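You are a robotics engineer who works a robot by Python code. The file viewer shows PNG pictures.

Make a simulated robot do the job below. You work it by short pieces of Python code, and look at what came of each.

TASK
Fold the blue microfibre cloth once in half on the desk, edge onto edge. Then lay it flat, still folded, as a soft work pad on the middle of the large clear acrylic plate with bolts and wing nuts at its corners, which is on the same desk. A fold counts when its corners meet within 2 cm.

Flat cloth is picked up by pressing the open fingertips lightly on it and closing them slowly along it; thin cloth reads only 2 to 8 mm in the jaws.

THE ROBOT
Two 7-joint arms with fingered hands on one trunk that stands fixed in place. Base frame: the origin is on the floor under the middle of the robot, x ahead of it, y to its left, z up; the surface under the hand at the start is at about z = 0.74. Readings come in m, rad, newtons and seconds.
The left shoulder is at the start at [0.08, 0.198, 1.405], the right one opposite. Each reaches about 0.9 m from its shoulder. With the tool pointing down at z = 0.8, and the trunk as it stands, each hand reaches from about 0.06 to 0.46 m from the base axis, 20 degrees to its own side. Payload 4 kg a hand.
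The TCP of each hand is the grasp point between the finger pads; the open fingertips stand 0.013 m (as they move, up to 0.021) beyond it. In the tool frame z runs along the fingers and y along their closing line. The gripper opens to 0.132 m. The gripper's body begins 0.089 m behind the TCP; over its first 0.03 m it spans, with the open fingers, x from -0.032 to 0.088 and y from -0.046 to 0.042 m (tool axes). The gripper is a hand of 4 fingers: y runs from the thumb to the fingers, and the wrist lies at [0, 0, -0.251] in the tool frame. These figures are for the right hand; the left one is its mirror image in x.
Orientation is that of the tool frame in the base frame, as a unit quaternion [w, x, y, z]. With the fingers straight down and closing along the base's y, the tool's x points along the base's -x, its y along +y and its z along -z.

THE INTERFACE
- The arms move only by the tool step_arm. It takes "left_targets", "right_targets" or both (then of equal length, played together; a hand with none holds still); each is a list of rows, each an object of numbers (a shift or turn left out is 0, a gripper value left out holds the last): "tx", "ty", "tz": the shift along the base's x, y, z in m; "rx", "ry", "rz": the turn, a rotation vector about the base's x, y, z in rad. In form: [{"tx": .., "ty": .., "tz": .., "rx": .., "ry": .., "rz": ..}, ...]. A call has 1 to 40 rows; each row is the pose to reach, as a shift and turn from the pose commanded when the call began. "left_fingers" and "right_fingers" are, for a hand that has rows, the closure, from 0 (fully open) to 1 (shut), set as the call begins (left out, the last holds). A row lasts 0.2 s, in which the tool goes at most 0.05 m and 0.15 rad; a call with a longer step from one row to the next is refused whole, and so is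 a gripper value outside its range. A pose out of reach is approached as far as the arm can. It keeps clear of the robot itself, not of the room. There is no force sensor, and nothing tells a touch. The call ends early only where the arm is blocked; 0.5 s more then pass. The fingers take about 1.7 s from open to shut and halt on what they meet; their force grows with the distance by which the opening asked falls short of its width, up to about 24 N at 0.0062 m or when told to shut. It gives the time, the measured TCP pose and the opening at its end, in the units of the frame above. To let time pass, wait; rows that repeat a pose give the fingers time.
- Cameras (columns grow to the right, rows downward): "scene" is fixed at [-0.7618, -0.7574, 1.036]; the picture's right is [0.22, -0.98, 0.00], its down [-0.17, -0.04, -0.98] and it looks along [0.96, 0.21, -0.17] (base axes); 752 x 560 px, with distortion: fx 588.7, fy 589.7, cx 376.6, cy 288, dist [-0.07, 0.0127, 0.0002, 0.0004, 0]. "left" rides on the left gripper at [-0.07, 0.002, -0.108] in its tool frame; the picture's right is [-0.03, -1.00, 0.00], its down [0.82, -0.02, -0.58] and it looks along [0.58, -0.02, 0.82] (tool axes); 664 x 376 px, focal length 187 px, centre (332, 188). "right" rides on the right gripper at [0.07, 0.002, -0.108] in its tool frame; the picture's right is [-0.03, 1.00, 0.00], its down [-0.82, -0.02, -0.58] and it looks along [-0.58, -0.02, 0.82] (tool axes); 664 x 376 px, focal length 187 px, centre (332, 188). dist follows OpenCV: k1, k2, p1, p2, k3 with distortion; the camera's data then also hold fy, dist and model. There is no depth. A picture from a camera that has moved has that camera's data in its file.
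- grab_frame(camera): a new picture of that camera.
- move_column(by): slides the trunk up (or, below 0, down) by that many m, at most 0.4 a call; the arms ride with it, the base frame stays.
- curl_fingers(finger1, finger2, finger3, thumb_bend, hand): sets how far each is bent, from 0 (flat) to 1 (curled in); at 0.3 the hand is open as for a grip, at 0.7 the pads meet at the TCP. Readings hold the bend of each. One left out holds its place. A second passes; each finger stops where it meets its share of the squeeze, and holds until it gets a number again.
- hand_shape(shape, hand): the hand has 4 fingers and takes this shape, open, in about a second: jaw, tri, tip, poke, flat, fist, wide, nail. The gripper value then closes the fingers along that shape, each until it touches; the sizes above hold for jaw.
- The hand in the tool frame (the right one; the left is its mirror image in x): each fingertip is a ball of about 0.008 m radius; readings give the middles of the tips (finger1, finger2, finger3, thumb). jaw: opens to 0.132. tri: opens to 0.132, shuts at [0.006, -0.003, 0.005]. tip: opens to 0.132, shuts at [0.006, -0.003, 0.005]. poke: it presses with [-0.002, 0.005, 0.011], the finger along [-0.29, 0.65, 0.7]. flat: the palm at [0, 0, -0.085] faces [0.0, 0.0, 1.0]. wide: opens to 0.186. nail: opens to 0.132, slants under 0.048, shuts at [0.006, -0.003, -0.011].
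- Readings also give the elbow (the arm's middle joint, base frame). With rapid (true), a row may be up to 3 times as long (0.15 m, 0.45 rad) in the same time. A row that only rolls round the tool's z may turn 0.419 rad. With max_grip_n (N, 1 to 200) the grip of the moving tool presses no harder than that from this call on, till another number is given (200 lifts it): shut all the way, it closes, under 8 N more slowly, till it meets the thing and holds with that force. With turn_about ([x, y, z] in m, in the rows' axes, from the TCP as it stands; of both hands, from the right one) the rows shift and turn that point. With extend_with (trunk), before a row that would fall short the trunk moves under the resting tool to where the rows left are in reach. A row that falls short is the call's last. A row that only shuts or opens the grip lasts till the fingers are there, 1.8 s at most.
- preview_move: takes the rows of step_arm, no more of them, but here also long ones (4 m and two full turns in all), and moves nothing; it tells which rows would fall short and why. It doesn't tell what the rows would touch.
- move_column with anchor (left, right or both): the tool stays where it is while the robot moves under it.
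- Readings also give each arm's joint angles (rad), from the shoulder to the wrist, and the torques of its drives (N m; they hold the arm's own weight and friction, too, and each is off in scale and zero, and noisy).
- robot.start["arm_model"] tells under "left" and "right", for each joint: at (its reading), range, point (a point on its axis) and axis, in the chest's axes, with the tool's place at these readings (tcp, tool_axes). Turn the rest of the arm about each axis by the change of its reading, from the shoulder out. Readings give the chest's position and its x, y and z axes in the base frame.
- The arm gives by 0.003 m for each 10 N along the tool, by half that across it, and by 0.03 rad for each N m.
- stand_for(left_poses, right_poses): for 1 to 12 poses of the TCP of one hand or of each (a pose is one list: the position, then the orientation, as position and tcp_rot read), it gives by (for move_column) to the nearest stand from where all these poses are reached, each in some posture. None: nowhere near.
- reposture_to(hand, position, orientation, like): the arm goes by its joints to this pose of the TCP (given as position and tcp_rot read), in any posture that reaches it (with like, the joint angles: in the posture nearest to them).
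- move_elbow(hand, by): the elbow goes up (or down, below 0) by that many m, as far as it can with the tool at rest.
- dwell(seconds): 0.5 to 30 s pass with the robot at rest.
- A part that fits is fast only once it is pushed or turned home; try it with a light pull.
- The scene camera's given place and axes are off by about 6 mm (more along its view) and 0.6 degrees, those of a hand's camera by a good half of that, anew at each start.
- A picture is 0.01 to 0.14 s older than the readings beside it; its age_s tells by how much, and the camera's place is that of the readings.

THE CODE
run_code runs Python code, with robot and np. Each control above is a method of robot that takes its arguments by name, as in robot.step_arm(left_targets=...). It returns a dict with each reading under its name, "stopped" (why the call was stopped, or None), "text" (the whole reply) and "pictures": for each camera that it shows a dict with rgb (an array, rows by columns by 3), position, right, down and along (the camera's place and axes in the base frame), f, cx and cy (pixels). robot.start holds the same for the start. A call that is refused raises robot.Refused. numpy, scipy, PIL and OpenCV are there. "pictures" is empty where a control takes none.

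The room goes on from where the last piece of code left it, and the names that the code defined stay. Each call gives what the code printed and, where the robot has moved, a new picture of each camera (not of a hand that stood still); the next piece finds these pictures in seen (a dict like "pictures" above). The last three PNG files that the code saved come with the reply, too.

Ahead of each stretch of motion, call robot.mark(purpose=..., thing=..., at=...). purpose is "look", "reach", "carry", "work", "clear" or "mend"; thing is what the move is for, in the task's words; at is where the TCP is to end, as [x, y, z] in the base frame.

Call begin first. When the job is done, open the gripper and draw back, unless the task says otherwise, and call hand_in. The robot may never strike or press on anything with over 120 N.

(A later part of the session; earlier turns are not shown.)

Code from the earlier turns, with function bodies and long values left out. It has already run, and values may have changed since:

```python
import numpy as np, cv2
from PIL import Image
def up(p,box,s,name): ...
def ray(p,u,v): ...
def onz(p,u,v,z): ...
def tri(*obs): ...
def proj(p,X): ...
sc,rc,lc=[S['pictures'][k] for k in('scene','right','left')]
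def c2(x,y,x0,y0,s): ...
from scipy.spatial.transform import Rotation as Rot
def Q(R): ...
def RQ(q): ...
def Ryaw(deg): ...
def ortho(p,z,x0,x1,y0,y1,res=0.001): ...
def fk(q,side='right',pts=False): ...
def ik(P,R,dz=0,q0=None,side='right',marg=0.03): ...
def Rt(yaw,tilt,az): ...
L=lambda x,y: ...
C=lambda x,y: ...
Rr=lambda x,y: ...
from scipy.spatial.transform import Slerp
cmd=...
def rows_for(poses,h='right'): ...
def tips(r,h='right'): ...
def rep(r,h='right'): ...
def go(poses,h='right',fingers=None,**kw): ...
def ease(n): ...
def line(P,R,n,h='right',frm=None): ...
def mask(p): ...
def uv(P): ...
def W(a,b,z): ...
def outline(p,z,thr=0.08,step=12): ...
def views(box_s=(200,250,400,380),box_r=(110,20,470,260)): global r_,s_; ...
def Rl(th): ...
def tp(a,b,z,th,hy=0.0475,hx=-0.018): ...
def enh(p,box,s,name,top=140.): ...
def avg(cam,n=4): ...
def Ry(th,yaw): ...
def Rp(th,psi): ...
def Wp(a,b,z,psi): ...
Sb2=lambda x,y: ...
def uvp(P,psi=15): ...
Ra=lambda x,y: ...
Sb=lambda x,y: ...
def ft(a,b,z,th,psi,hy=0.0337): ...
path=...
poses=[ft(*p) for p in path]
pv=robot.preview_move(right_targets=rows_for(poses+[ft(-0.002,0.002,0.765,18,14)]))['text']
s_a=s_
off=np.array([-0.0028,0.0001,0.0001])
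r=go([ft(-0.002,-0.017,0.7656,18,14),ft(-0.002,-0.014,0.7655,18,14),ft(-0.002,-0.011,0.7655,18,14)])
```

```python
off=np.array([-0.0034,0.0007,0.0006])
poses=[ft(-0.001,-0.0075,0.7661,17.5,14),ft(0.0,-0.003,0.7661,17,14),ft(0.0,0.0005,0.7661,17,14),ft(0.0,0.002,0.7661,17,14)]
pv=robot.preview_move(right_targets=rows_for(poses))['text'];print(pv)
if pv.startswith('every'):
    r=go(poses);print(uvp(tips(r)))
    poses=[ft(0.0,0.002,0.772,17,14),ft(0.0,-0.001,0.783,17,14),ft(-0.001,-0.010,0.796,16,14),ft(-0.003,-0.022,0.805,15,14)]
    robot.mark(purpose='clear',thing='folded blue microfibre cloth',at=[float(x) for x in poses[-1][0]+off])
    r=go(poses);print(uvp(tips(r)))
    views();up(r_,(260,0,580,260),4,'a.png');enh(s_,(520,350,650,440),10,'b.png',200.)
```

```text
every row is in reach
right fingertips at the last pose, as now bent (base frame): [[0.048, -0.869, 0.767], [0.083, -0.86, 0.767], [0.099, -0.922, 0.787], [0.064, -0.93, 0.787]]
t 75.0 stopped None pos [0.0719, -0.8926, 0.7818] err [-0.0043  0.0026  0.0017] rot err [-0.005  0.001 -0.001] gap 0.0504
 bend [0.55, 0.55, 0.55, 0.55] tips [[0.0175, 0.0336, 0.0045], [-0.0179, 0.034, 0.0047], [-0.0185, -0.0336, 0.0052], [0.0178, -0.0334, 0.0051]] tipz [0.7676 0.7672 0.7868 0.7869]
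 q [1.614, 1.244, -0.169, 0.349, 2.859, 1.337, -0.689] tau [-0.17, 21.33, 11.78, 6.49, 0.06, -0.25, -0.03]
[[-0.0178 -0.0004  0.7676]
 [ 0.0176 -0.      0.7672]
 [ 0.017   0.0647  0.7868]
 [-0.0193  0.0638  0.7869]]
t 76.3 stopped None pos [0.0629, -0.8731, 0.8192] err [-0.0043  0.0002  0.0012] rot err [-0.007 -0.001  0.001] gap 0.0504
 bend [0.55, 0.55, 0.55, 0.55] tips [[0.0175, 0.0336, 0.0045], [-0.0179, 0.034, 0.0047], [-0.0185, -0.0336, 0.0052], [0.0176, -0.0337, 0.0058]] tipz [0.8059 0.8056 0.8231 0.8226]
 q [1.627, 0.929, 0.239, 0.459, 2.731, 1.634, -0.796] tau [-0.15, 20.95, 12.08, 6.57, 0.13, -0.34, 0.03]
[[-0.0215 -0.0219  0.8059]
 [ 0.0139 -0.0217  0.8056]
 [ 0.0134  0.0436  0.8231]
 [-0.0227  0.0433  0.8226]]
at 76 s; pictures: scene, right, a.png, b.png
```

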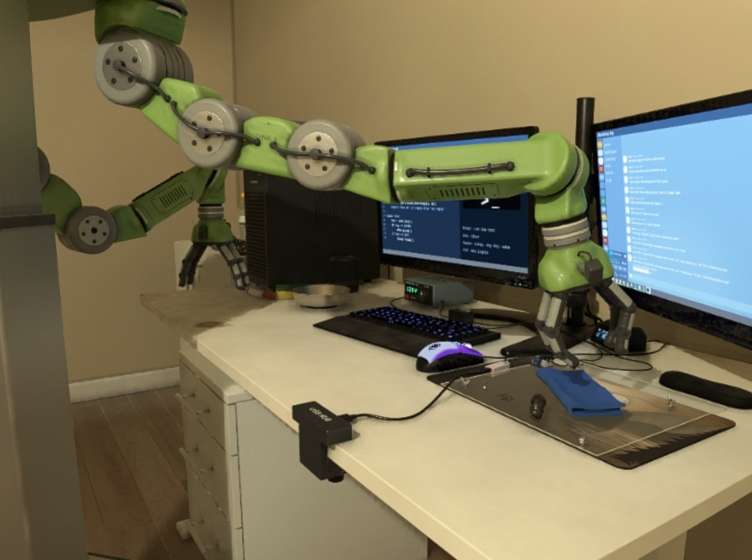

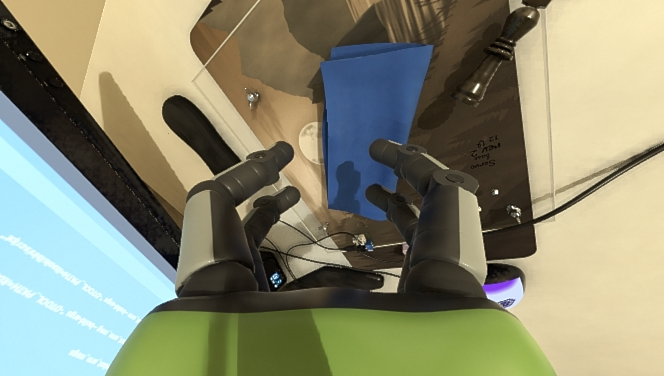

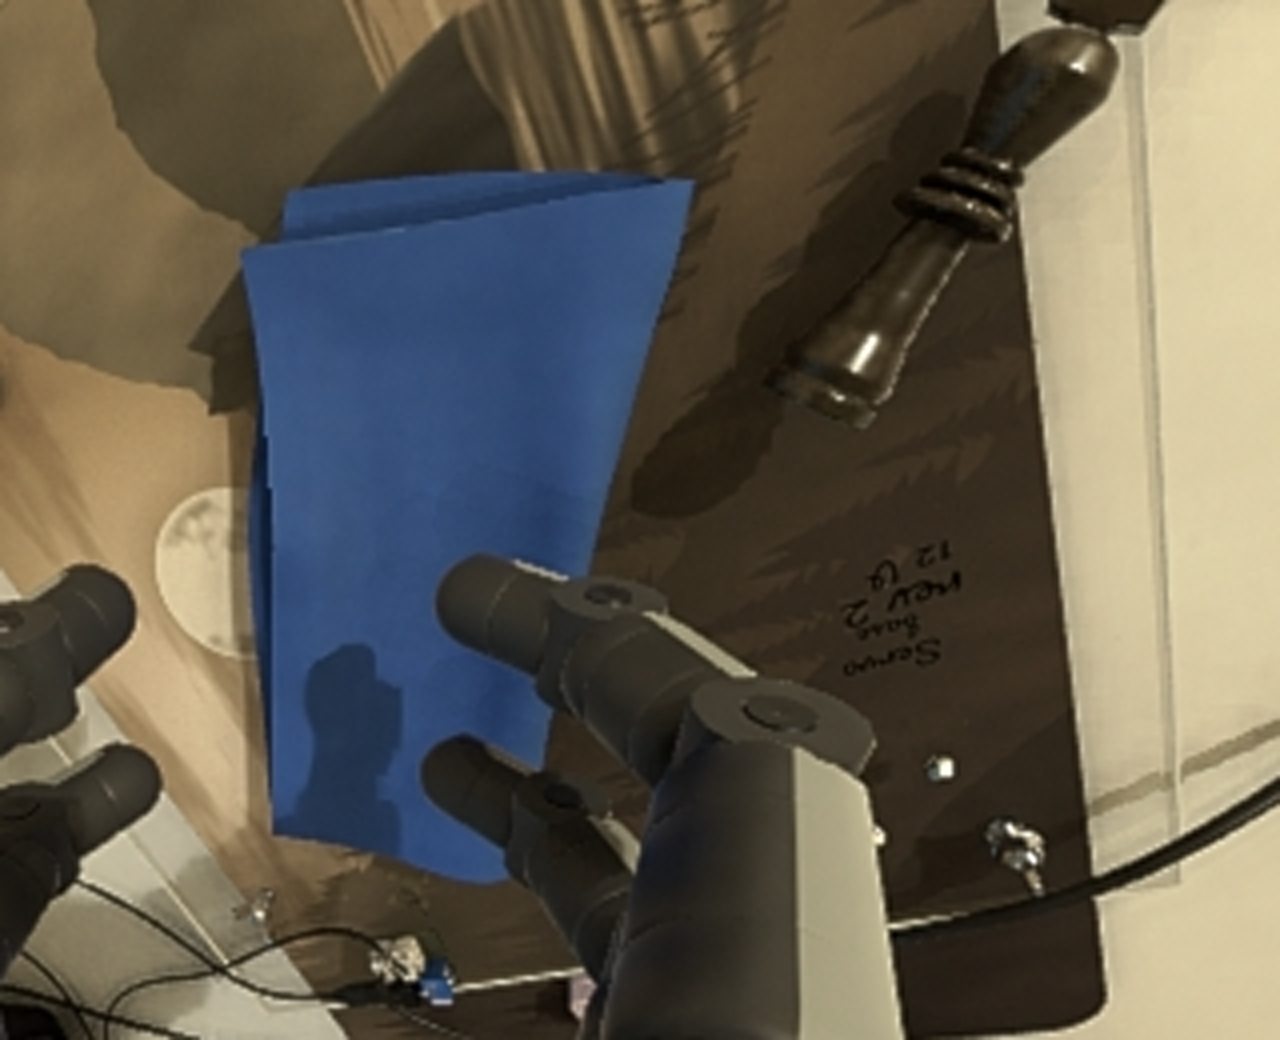

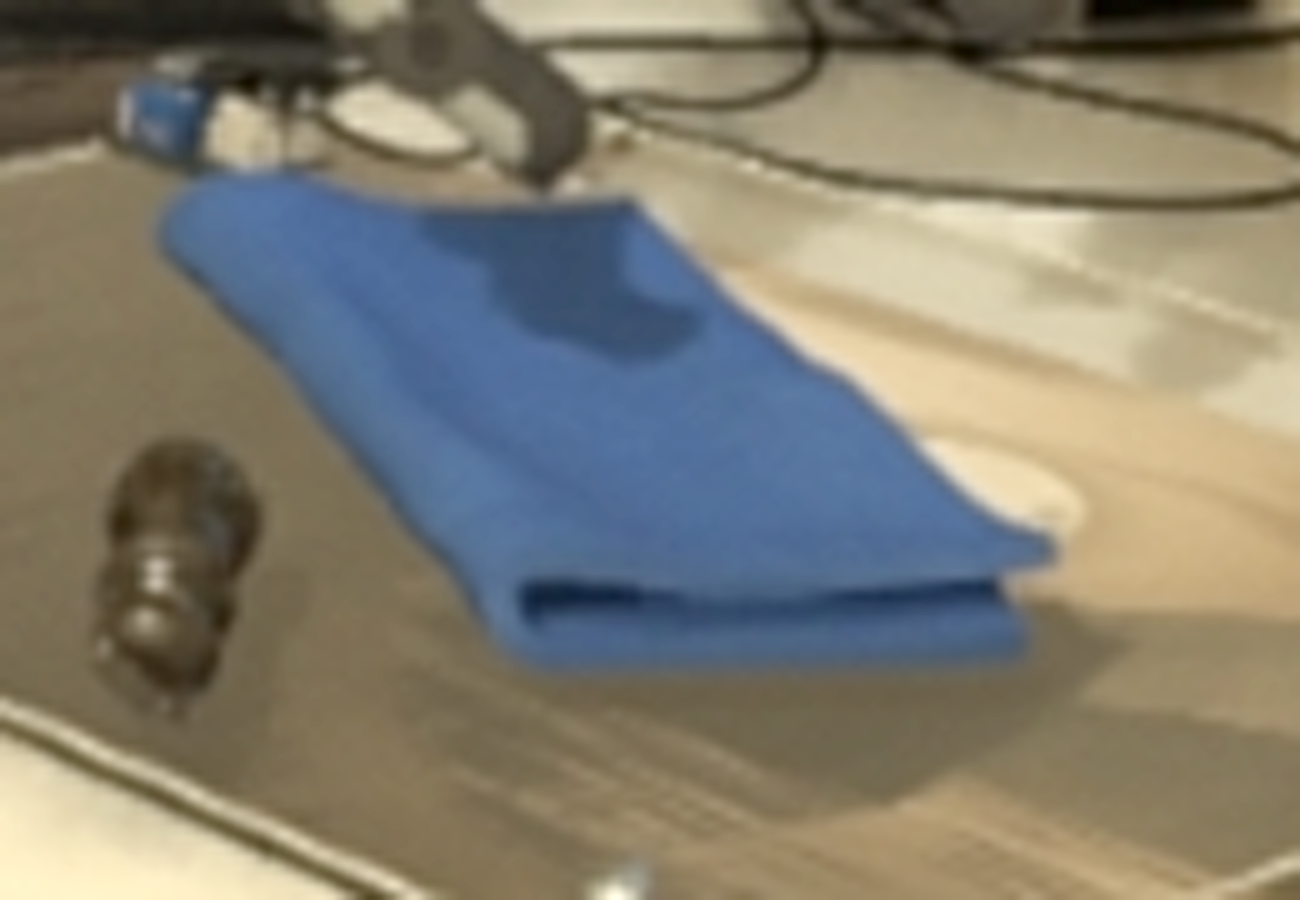

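```python
Ra=lambda x,y:c2(x,y,260,0,4);Sb=lambda x,y:c2(x,y,520,350,10)
res={}
for n,a,b in (('A',(243,251),(1057,547)),('D',(287,190),(1028,632)),('B',(273,833),(637,202)),('foldA',(694,181),(488,610)),('base',(828,385),(186,508)),('head',(1050,85),(157,620))):
    X,e=tri((r_,*Ra(*a)),(s_,*Sb(*b)));res[n]=X;print(n,X,uvp(X),e)
print('A-D',res['A']-res['D'],np.linalg.norm(res['A']-res['D']))
for a in((248,500),(256,650),(267,760)):print('bottom edge',uvp(onz(r_,*Ra(*a),0.749)))
for n,a in(('rim back',(764,383)),('rim front',(868,430)),('flare front',(893,395)),('collar back',(893,203)),('collar front',(1012,232))):print(n,onz(r_,*Ra(*a),0.756))
up(r_,(440,0,570,120),9,'a.png')
Image.fromarray(np.hstack([cv2.resize((255*np.clip(p['rgb'][385:430,522:562]/150.,0,1)).astype('u1'),None,fx=16,fy=16,interpolation=cv2.INTER_CUBIC) for p in(sc,s_)])).save('b.png')
```

```text
A [ 0.0041 -0.9146  0.7576] [-0.072   0.0345  0.7576] [0.0012, 0.0012]
D [-0.0066 -0.91    0.7499] [-0.0812  0.0272  0.7499] [0.001, 0.001]
B [ 0.1486 -0.8786  0.7567] [0.0768 0.0371 0.7567] [0.0012, 0.0012]
foldA [-0.0227 -0.8408  0.7544] [-0.0789 -0.0438  0.7544] [0.0013, 0.0013]
base [-0.0009 -0.8048  0.7572] [-0.0484 -0.073   0.7572] [0.0007, 0.0007]
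head [-0.0421 -0.7997  0.7572] [-0.087  -0.0885  0.7572] [0.0003, 0.0003]
A-D [ 0.0108 -0.0047  0.0077] 0.014026124085153295
bottom edge [-0.0216  0.0389  0.749 ]
bottom edge [0.0188 0.0398 0.749 ]
bottom edge [0.0555 0.0389 0.749 ]
rim back [ 0.0017 -0.8137  0.756 ]
rim front [ 0.0042 -0.7933  0.756 ]
flare front [-0.0018 -0.793   0.756 ]
collar back [-0.026  -0.8098  0.756 ]
collar front [-0.0262 -0.7917  0.756 ]
at 76 s; pictures: a.png, b.png
```

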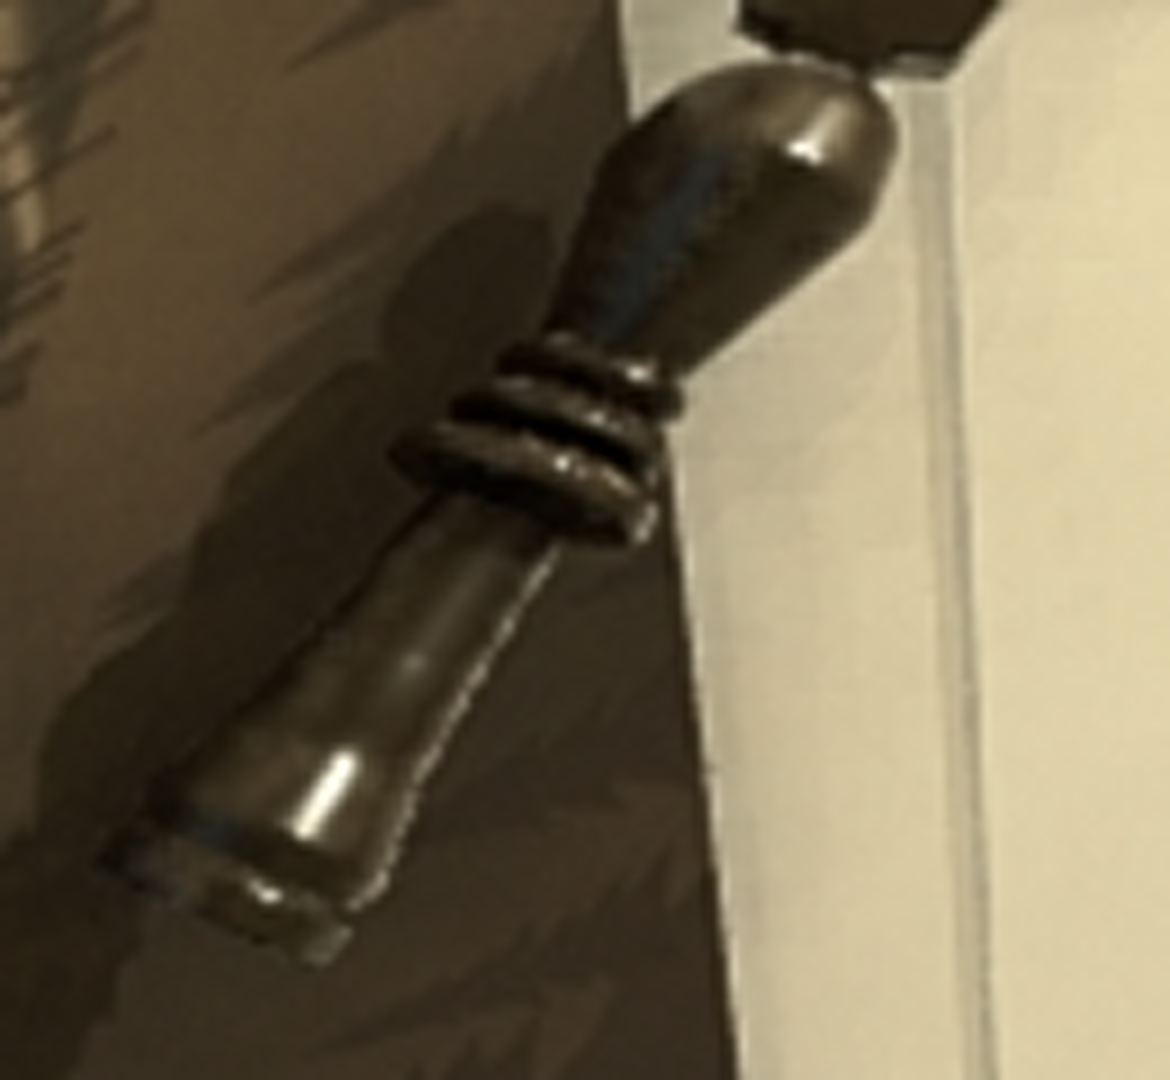

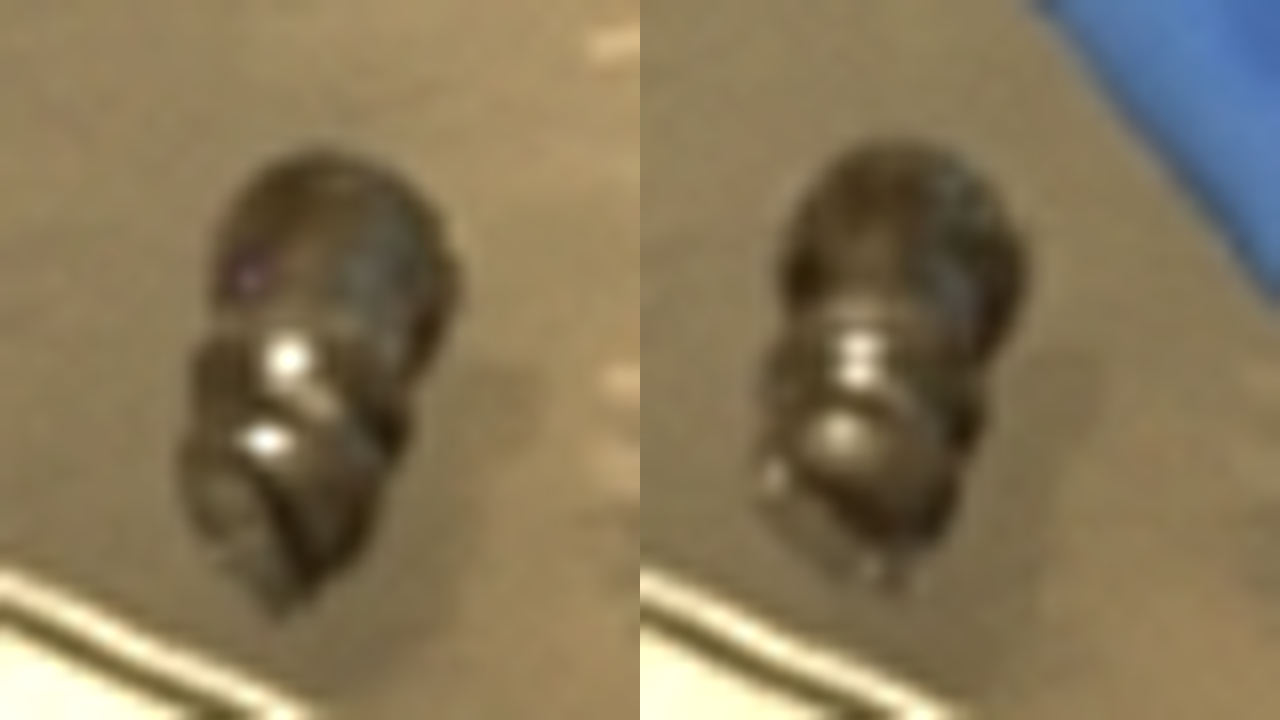

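```python
def f1(x,y,z,th,psi,hy=0.0455):
    R=Rp(th,psi);return (np.array([x,y,z])-R.apply([0.018,hy,0.005])-off,R)
off=np.array([-0.0038,0.0006,0.0008])
print(tips(r)[0])
path=[(0.032,-0.830,0.807,15,11),(0.022,-0.810,0.805,15,6),(0.012,-0.792,0.799,15,1),(0.005,-0.781,0.789,15,-4),(0.003,-0.778,0.777,15,-7),(0.003,-0.779,0.768,15,-7),(0.003,-0.781,0.7635,15,-7)]
poses=[f1(*p) for p in path]
pv=robot.preview_move(right_targets=rows_for(poses))['text'];print(pv)
if pv.startswith('every'):
    robot.mark(purpose='mend',thing='chess piece on the plate',at=[float(x) for x in poses[-1][0]+off])
    r=go(poses,fingers=0.43);print(tips(r))
    views();up(r_,(330,0,490,200),6,'a.png');enh(s_,(490,360,580,435),14,'b.png',200.)
```

```text
[ 0.0383 -0.8471  0.8059]
every row is in reach
right fingertips at the last pose, as now bent (base frame): [[0.002, -0.792, 0.767], [0.038, -0.797, 0.767], [0.03, -0.861, 0.785], [-0.005, -0.856, 0.784]]
t 78.0 stopped None pos [0.0162, -0.8243, 0.7805] err [-0.0033  0.0018  0.0012] rot err [-0.006 -0.001  0.001] gap 0.0752
 bend [0.47, 0.47, 0.47, 0.47] tips [[0.0178, 0.0449, 0.0053], [-0.0179, 0.0442, 0.0052], [-0.0184, -0.0454, 0.0049], [0.018, -0.0462, 0.0058]] tipz [0.7635 0.7639 0.7878 0.7871]
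 q [1.674, 0.59, 0.426, 0.693, 2.609, 1.731, -0.515] tau [-0.37, 17.94, 12.21, 6.79, -0.02, -0.29, -0.01]
[[ 0.0036 -0.7806  0.7635]
 [ 0.039  -0.7855  0.7639]
 [ 0.029  -0.8713  0.7878]
 [-0.0072 -0.8679  0.7871]]
at 78 s; pictures: scene, right, a.png, b.png
```

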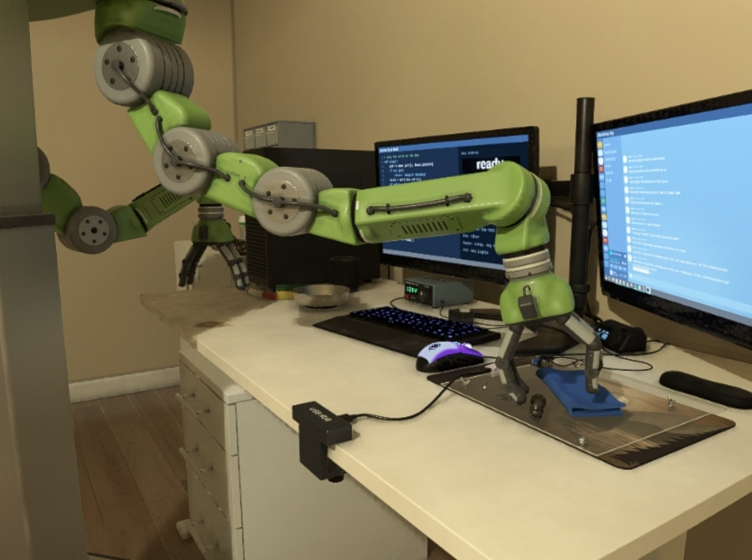

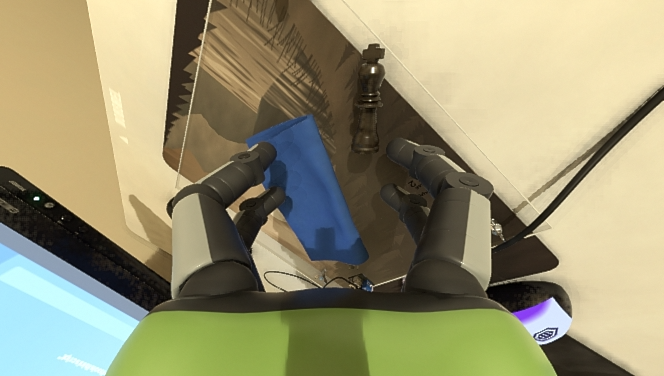

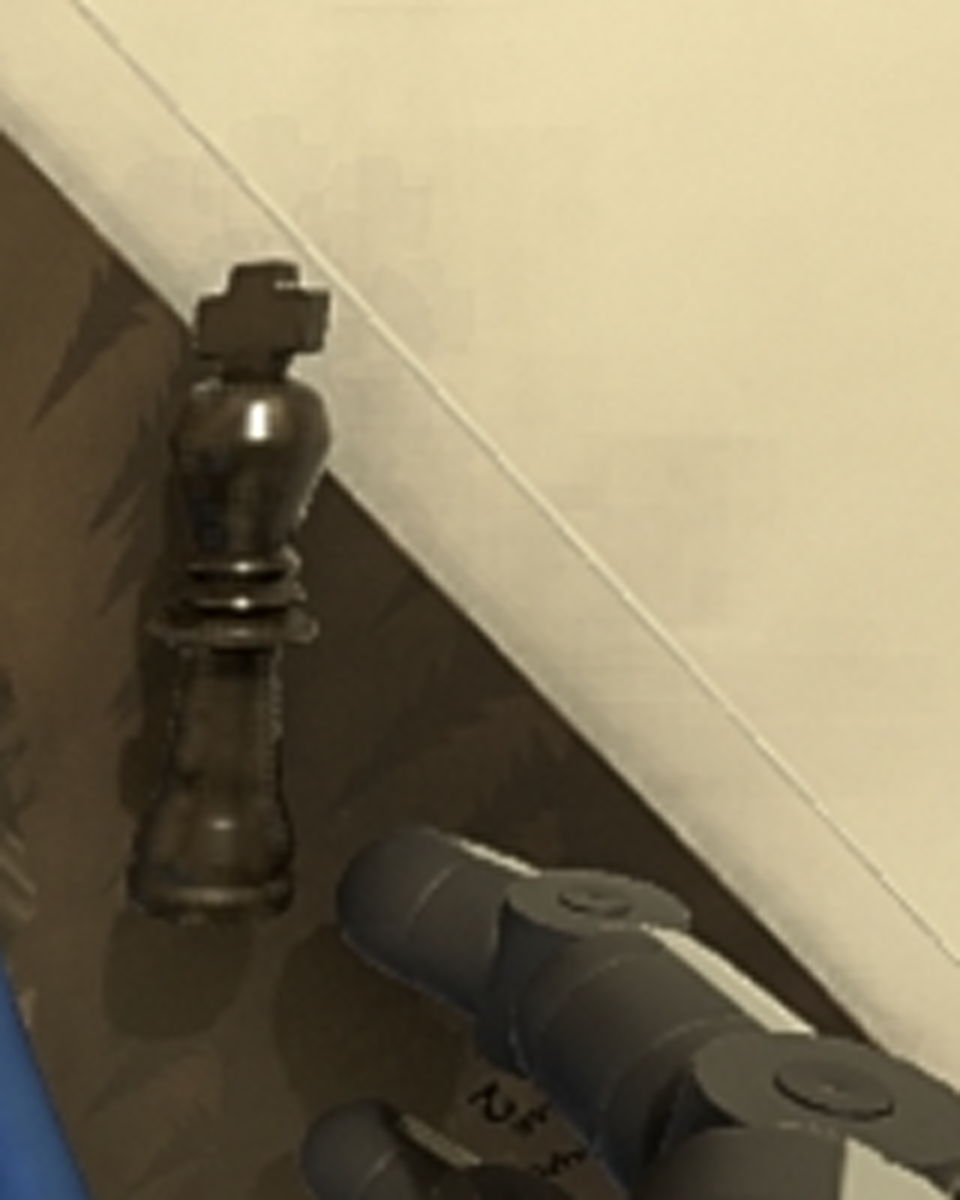

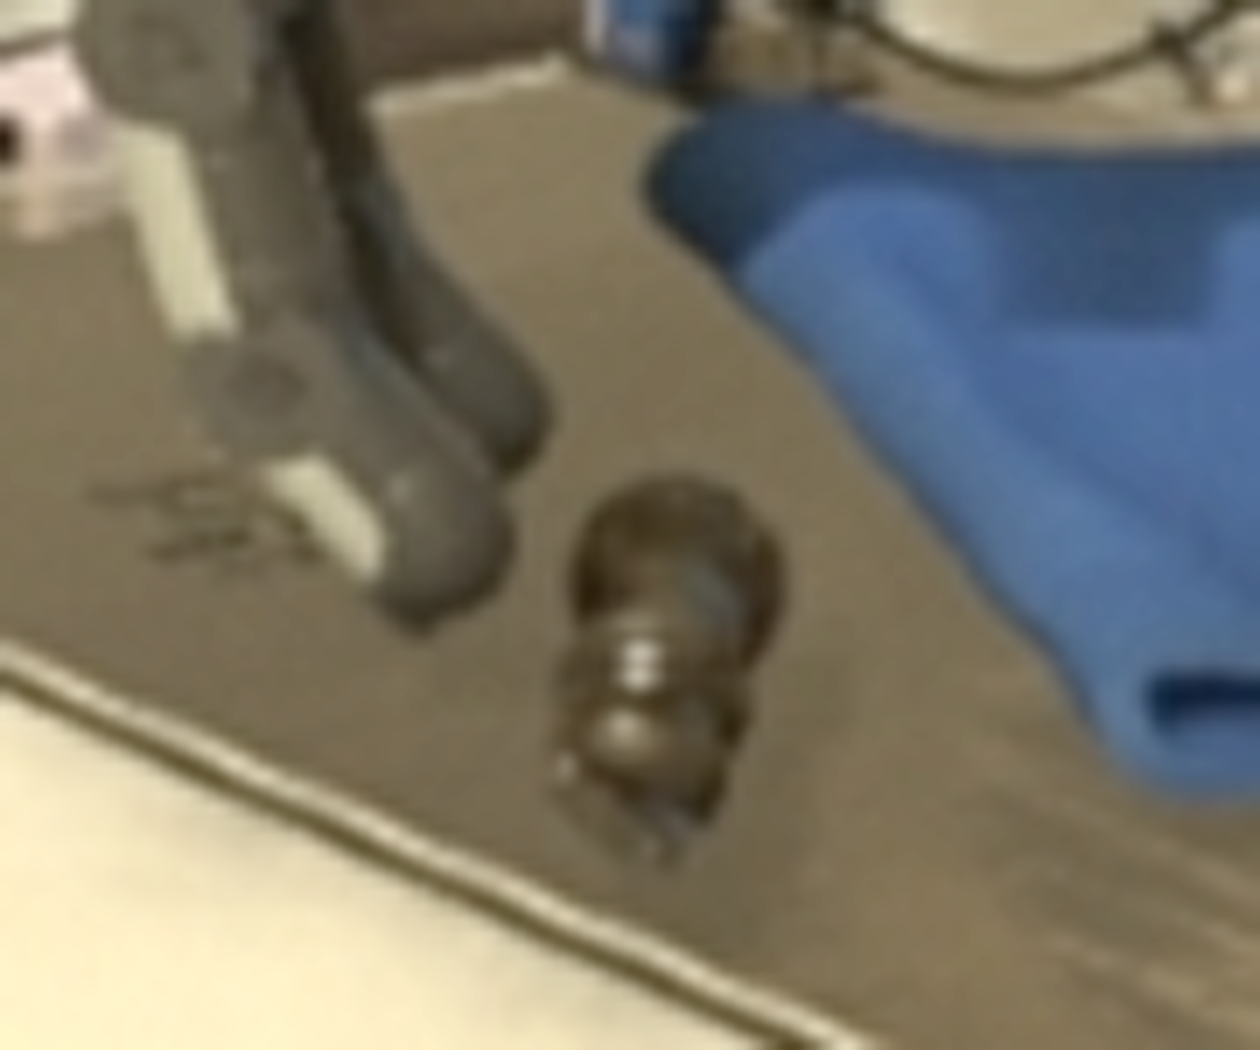

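```python
off=np.array([-0.0032,0.0010,0.0008])
path=[(0.0015,-0.7835,0.7630,15,-7),(0.0005,-0.7858,0.7628,15,-7),(0.0003,-0.7872,0.7636,15,-7),(0.0001,-0.7886,0.7646,15,-7),(0.0,-0.7900,0.7656,15,-7),(-0.0002,-0.7914,0.7665,15,-7)]
r=go([f1(*p) for p in path]);print(tips(r))
views();up(r_,(330,0,490,200),6,'a.png')
def cmpk(): Image.fromarray(np.hstack([cv2.resize((255*np.clip(p['rgb'][385:430,517:562]/150.,0,1)).astype('u1'),None,fx=14,fy=14,interpolation=cv2.INTER_CUBIC) for p in(sc,s_)])).save('b.png')
cmpk()
```

```text
t 79.5 stopped None pos [0.0132, -0.8357, 0.7852] err [-0.0025  0.0012  0.0029] rot err [-0.004 -0.002  0.001] gap 0.0752
 bend [0.47, 0.47, 0.47, 0.47] tips [[0.0178, 0.0449, 0.0053], [-0.0179, 0.0442, 0.0052], [-0.0184, -0.0454, 0.0049], [0.018, -0.0462, 0.0058]] tipz [0.7683 0.7686 0.7924 0.7917]
 q [1.677, 0.663, 0.379, 0.642, 2.625, 1.696, -0.503] tau [-0.16, 18.69, 11.66, 6.42, -0.03, -0.23, -0.03]
[[ 0.0006 -0.7919  0.7683]
 [ 0.036  -0.7969  0.7686]
 [ 0.026  -0.8827  0.7924]
 [-0.0102 -0.8793  0.7917]]
at 80 s; pictures: scene, right, a.png, b.png
```

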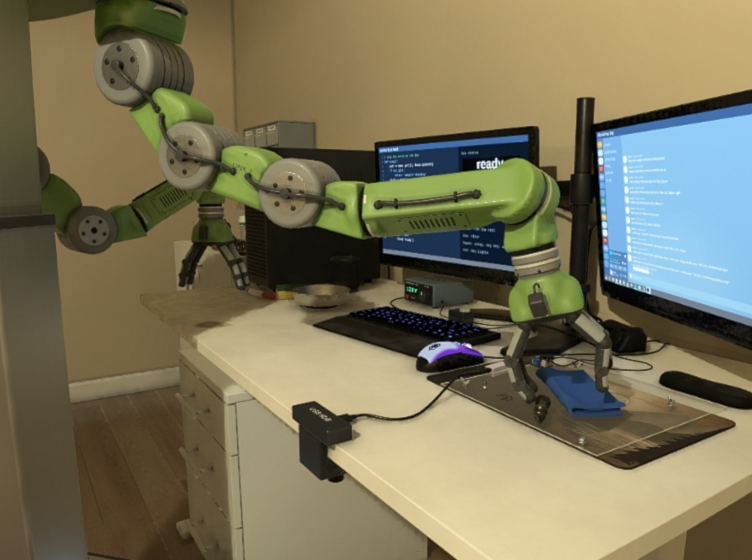

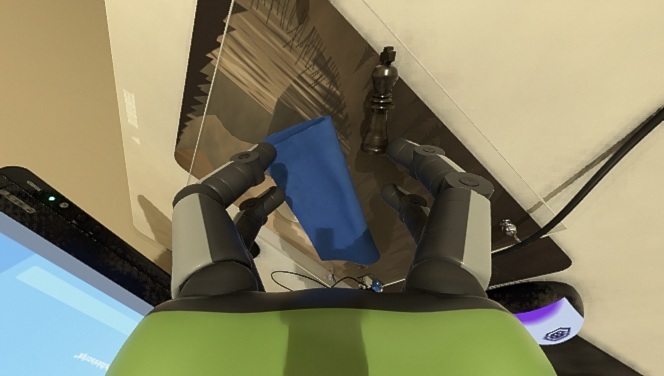

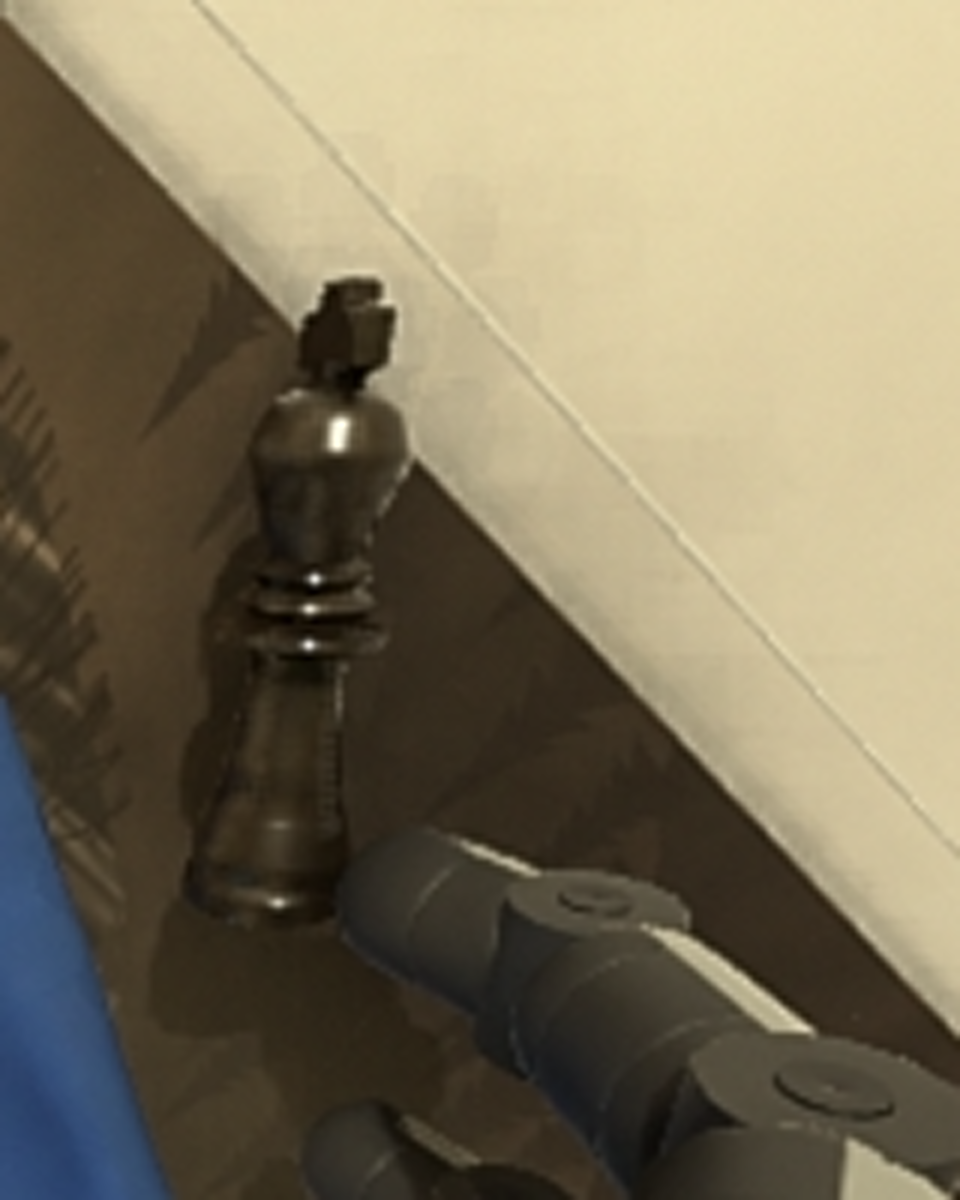

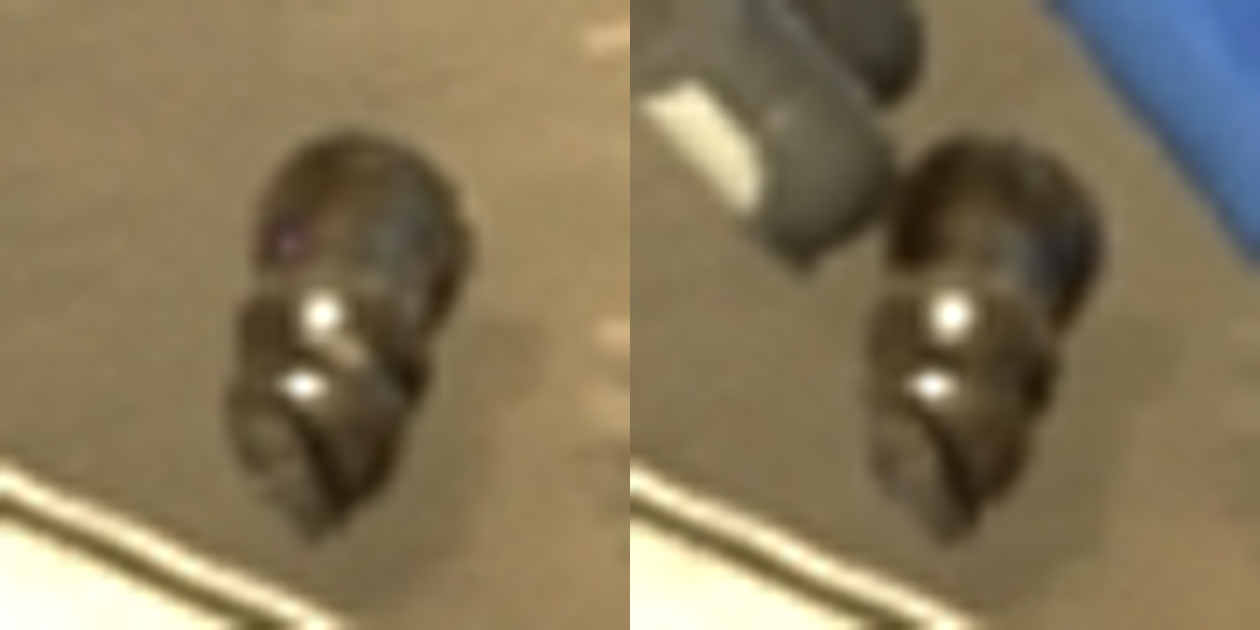

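```python
P0,R0=cmd['right'];P1=np.array([0.07,-0.67,0.93]);R1=Rp(8,5)
sl=Slerp([0,1],Rot.concatenate([R0,R1]));poses=[];n=9
for k in range(1,n+1):
    t=k/n;s=0.4*t+0.6*(3*t*t-2*t**3)
    P=P0+(P1-P0)*s;P[2]=P0[2]+(P1[2]-P0[2])*(0.5*s+0.5*(1-(1-t)**2))
    poses.append((P,sl(min(s,1))))
pv=robot.preview_move(right_targets=rows_for(poses))['text'];print(pv)
if pv.startswith('every'):
    robot.mark(purpose='clear',thing='folded blue microfibre cloth',at=[float(x) for x in P1])
    r=go(poses,fingers=0.0)
    views();cmpk();up(r_,(100,0,400,200),4.2,'a.png');enh(s_,(520,350,650,440),10,'c.png',200.)
    print(r['text'])
```

```text
every row is in reach
right fingertips at the last pose, as now bent (base frame): [[0.045, -0.627, 0.92], [0.081, -0.624, 0.92], [0.089, -0.712, 0.933], [0.053, -0.717, 0.932]]
t 81.9 stopped None pos [0.0688, -0.6709, 0.9326] err [-0.0012 -0.0009  0.0026] rot err [-0.    -0.004  0.001] gap 0.1308
 bend [0.3, 0.3, 0.3, 0.31] tips [[0.0187, 0.0742, 0.0051], [-0.0175, 0.0739, 0.0046], [-0.0182, -0.0738, 0.0053], [0.018, -0.0736, 0.0053]] tipz [0.9171 0.9178 0.9377 0.9376]
 q [1.611, -0.079, 1.422, 0.794, 2.054, 2.658, -1.229] tau [0.2, 12.86, 11.89, 5.95, -0.08, -0.06, -0.01]
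time: 81.9
left_position: [0.5072, -0.0757, 0.8174]
left_tcp_rot: [-0.001, 0.0, 1.0, 0.001]
left_finger_gap: 0.1321
left_shape: jaw
left_bend: [0.3, 0.3, 0.3, 0.3]
left_fingertips: [[-0.0182, 0.0741, 0.0048], [0.0183, 0.0738, 0.0054], [0.0187, -0.0734, 0.005], [-0.018, -0.0739, 0.0044]]
left_joint angles: [-0.569, 0.611, -0.038, 1.482, 1.868, 2.838, -2.276]
left_joint torques: [0.56, 15.8, 10.39, 7.33, 0.02, -0.24, 0.04]
left_elbow: [0.2663, 0.0779, 0.9598]
right_position: [0.0688, -0.6709, 0.9326]
right_tcp_rot: [0.005, -0.044, 0.997, -0.07]
right_finger_gap: 0.1308
right_shape: jaw
right_bend: [0.3, 0.3, 0.3, 0.31]
right_fingertips: [[0.0187, 0.0742, 0.0051], [-0.0175, 0.0739, 0.0046], [-0.0182, -0.0738, 0.0053], [0.018, -0.0736, 0.0053]]
right_joint angles: [1.611, -0.079, 1.422, 0.794, 2.054, 2.658, -1.229]
right_joint torques: [0.2, 12.86, 11.89, 5.95, -0.08, -0.06, -0.01]
right_elbow: [0.0732, -0.3553, 1.051]
right joints allow a turn about the tool's z of: [4.363, -1.92]
trunk travel left (down, up): [-0.626, 0.214]
chest position: [0.0006, -0.0032, 1.2178]
chest axes: [[1.0, 0.0, -0.0014], [0.0, 1.0, 0.0023], [0.0014, -0.0023, 1.0]]
at 82 s; pictures: scene, right, b.png, a.png, c.png
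```

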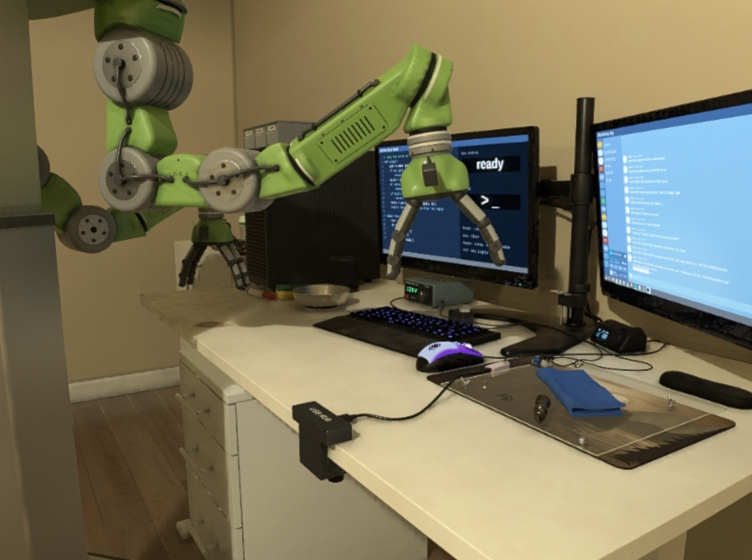

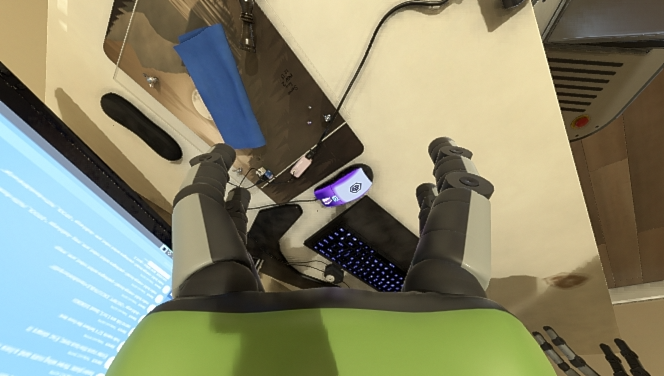

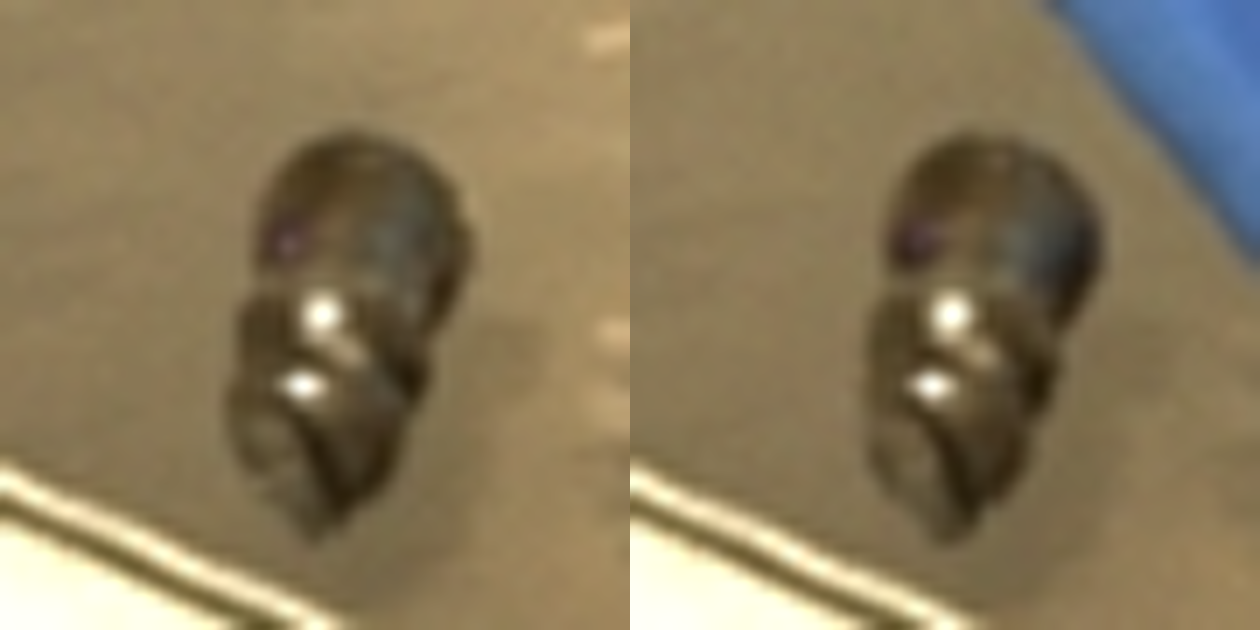

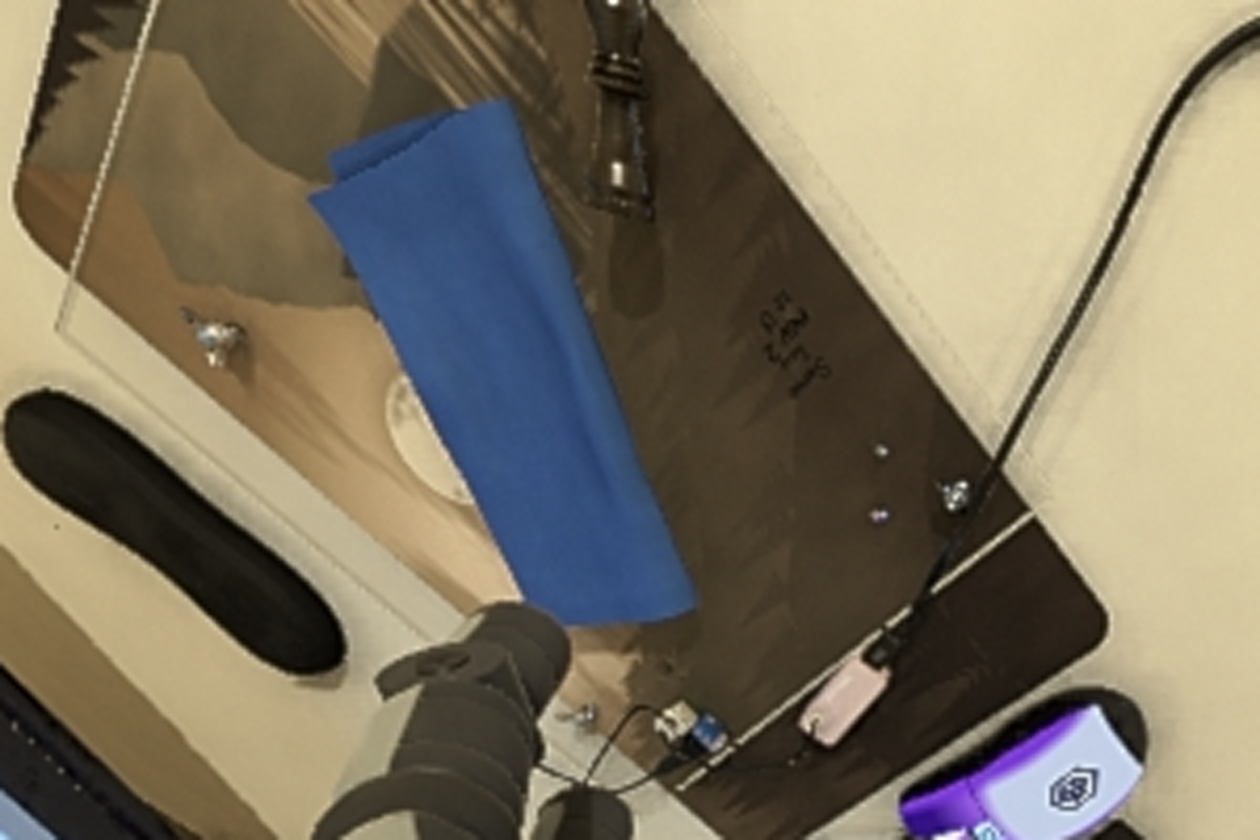

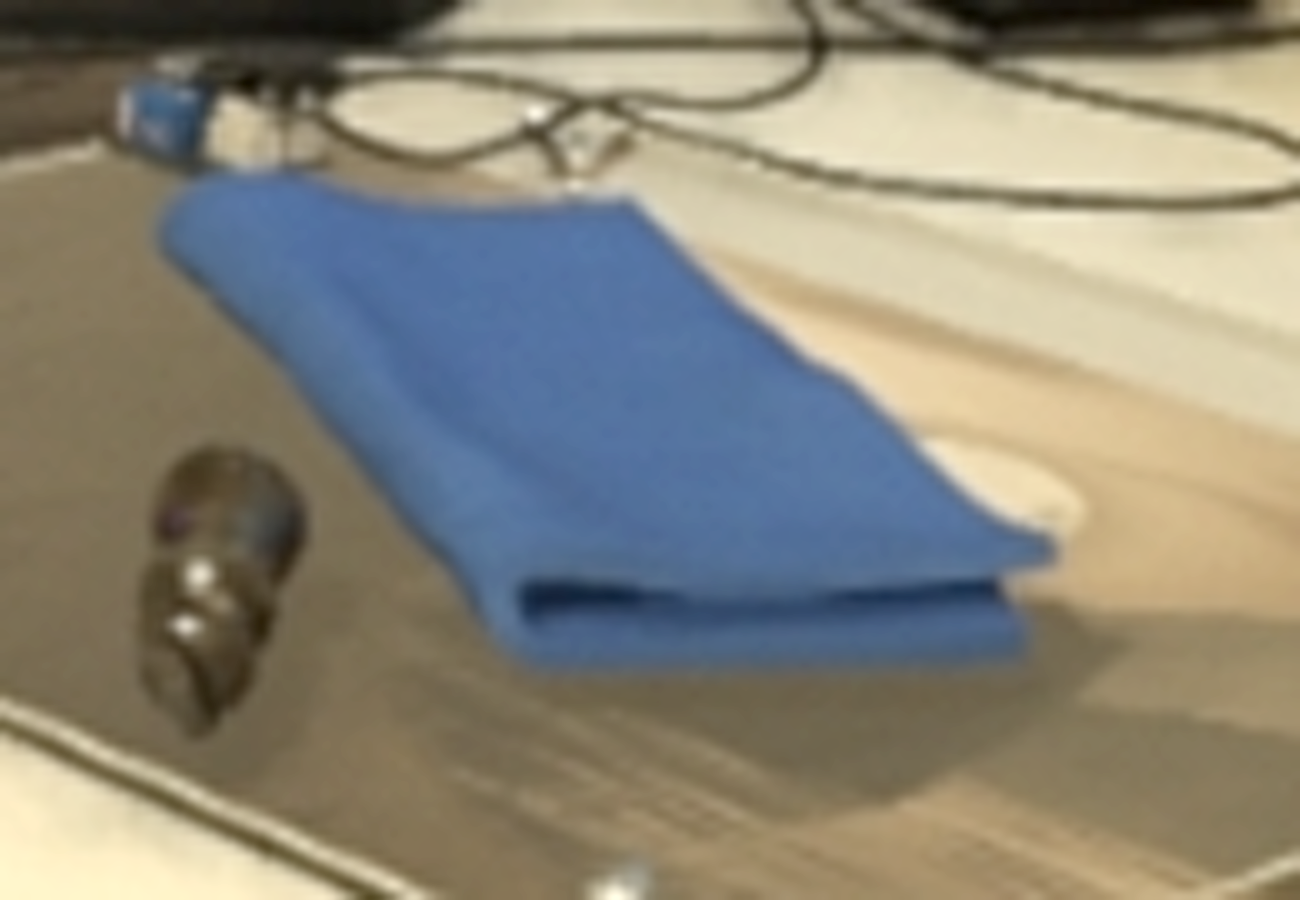

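```python
a=cv2.GaussianBlur(sc['rgb'].astype('f4'),(0,0),1);b=cv2.GaussianBlur(s_['rgb'].astype('f4'),(0,0),1)
d=np.abs(a-b*(a[450:].mean()/b[450:].mean())).max(-1)
Image.fromarray(cv2.resize(np.clip(d*5,0,255).astype('u1')[250:500,130:],None,fx=2,fy=2)).save('a.png')
```

```text
at 82 s; pictures: a.png
```

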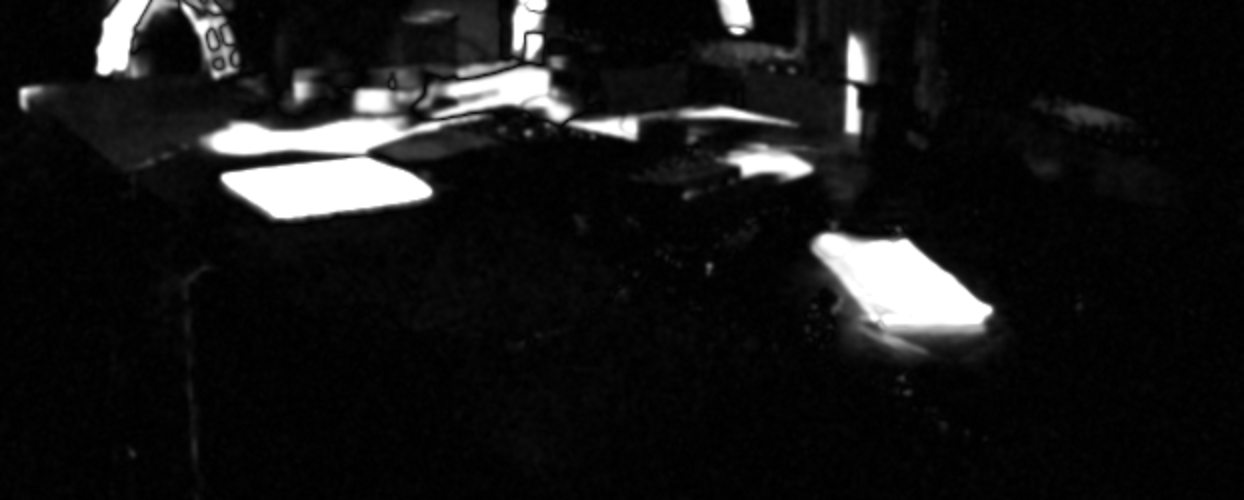

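Request:
hand_in()

```text
Handed in.
```

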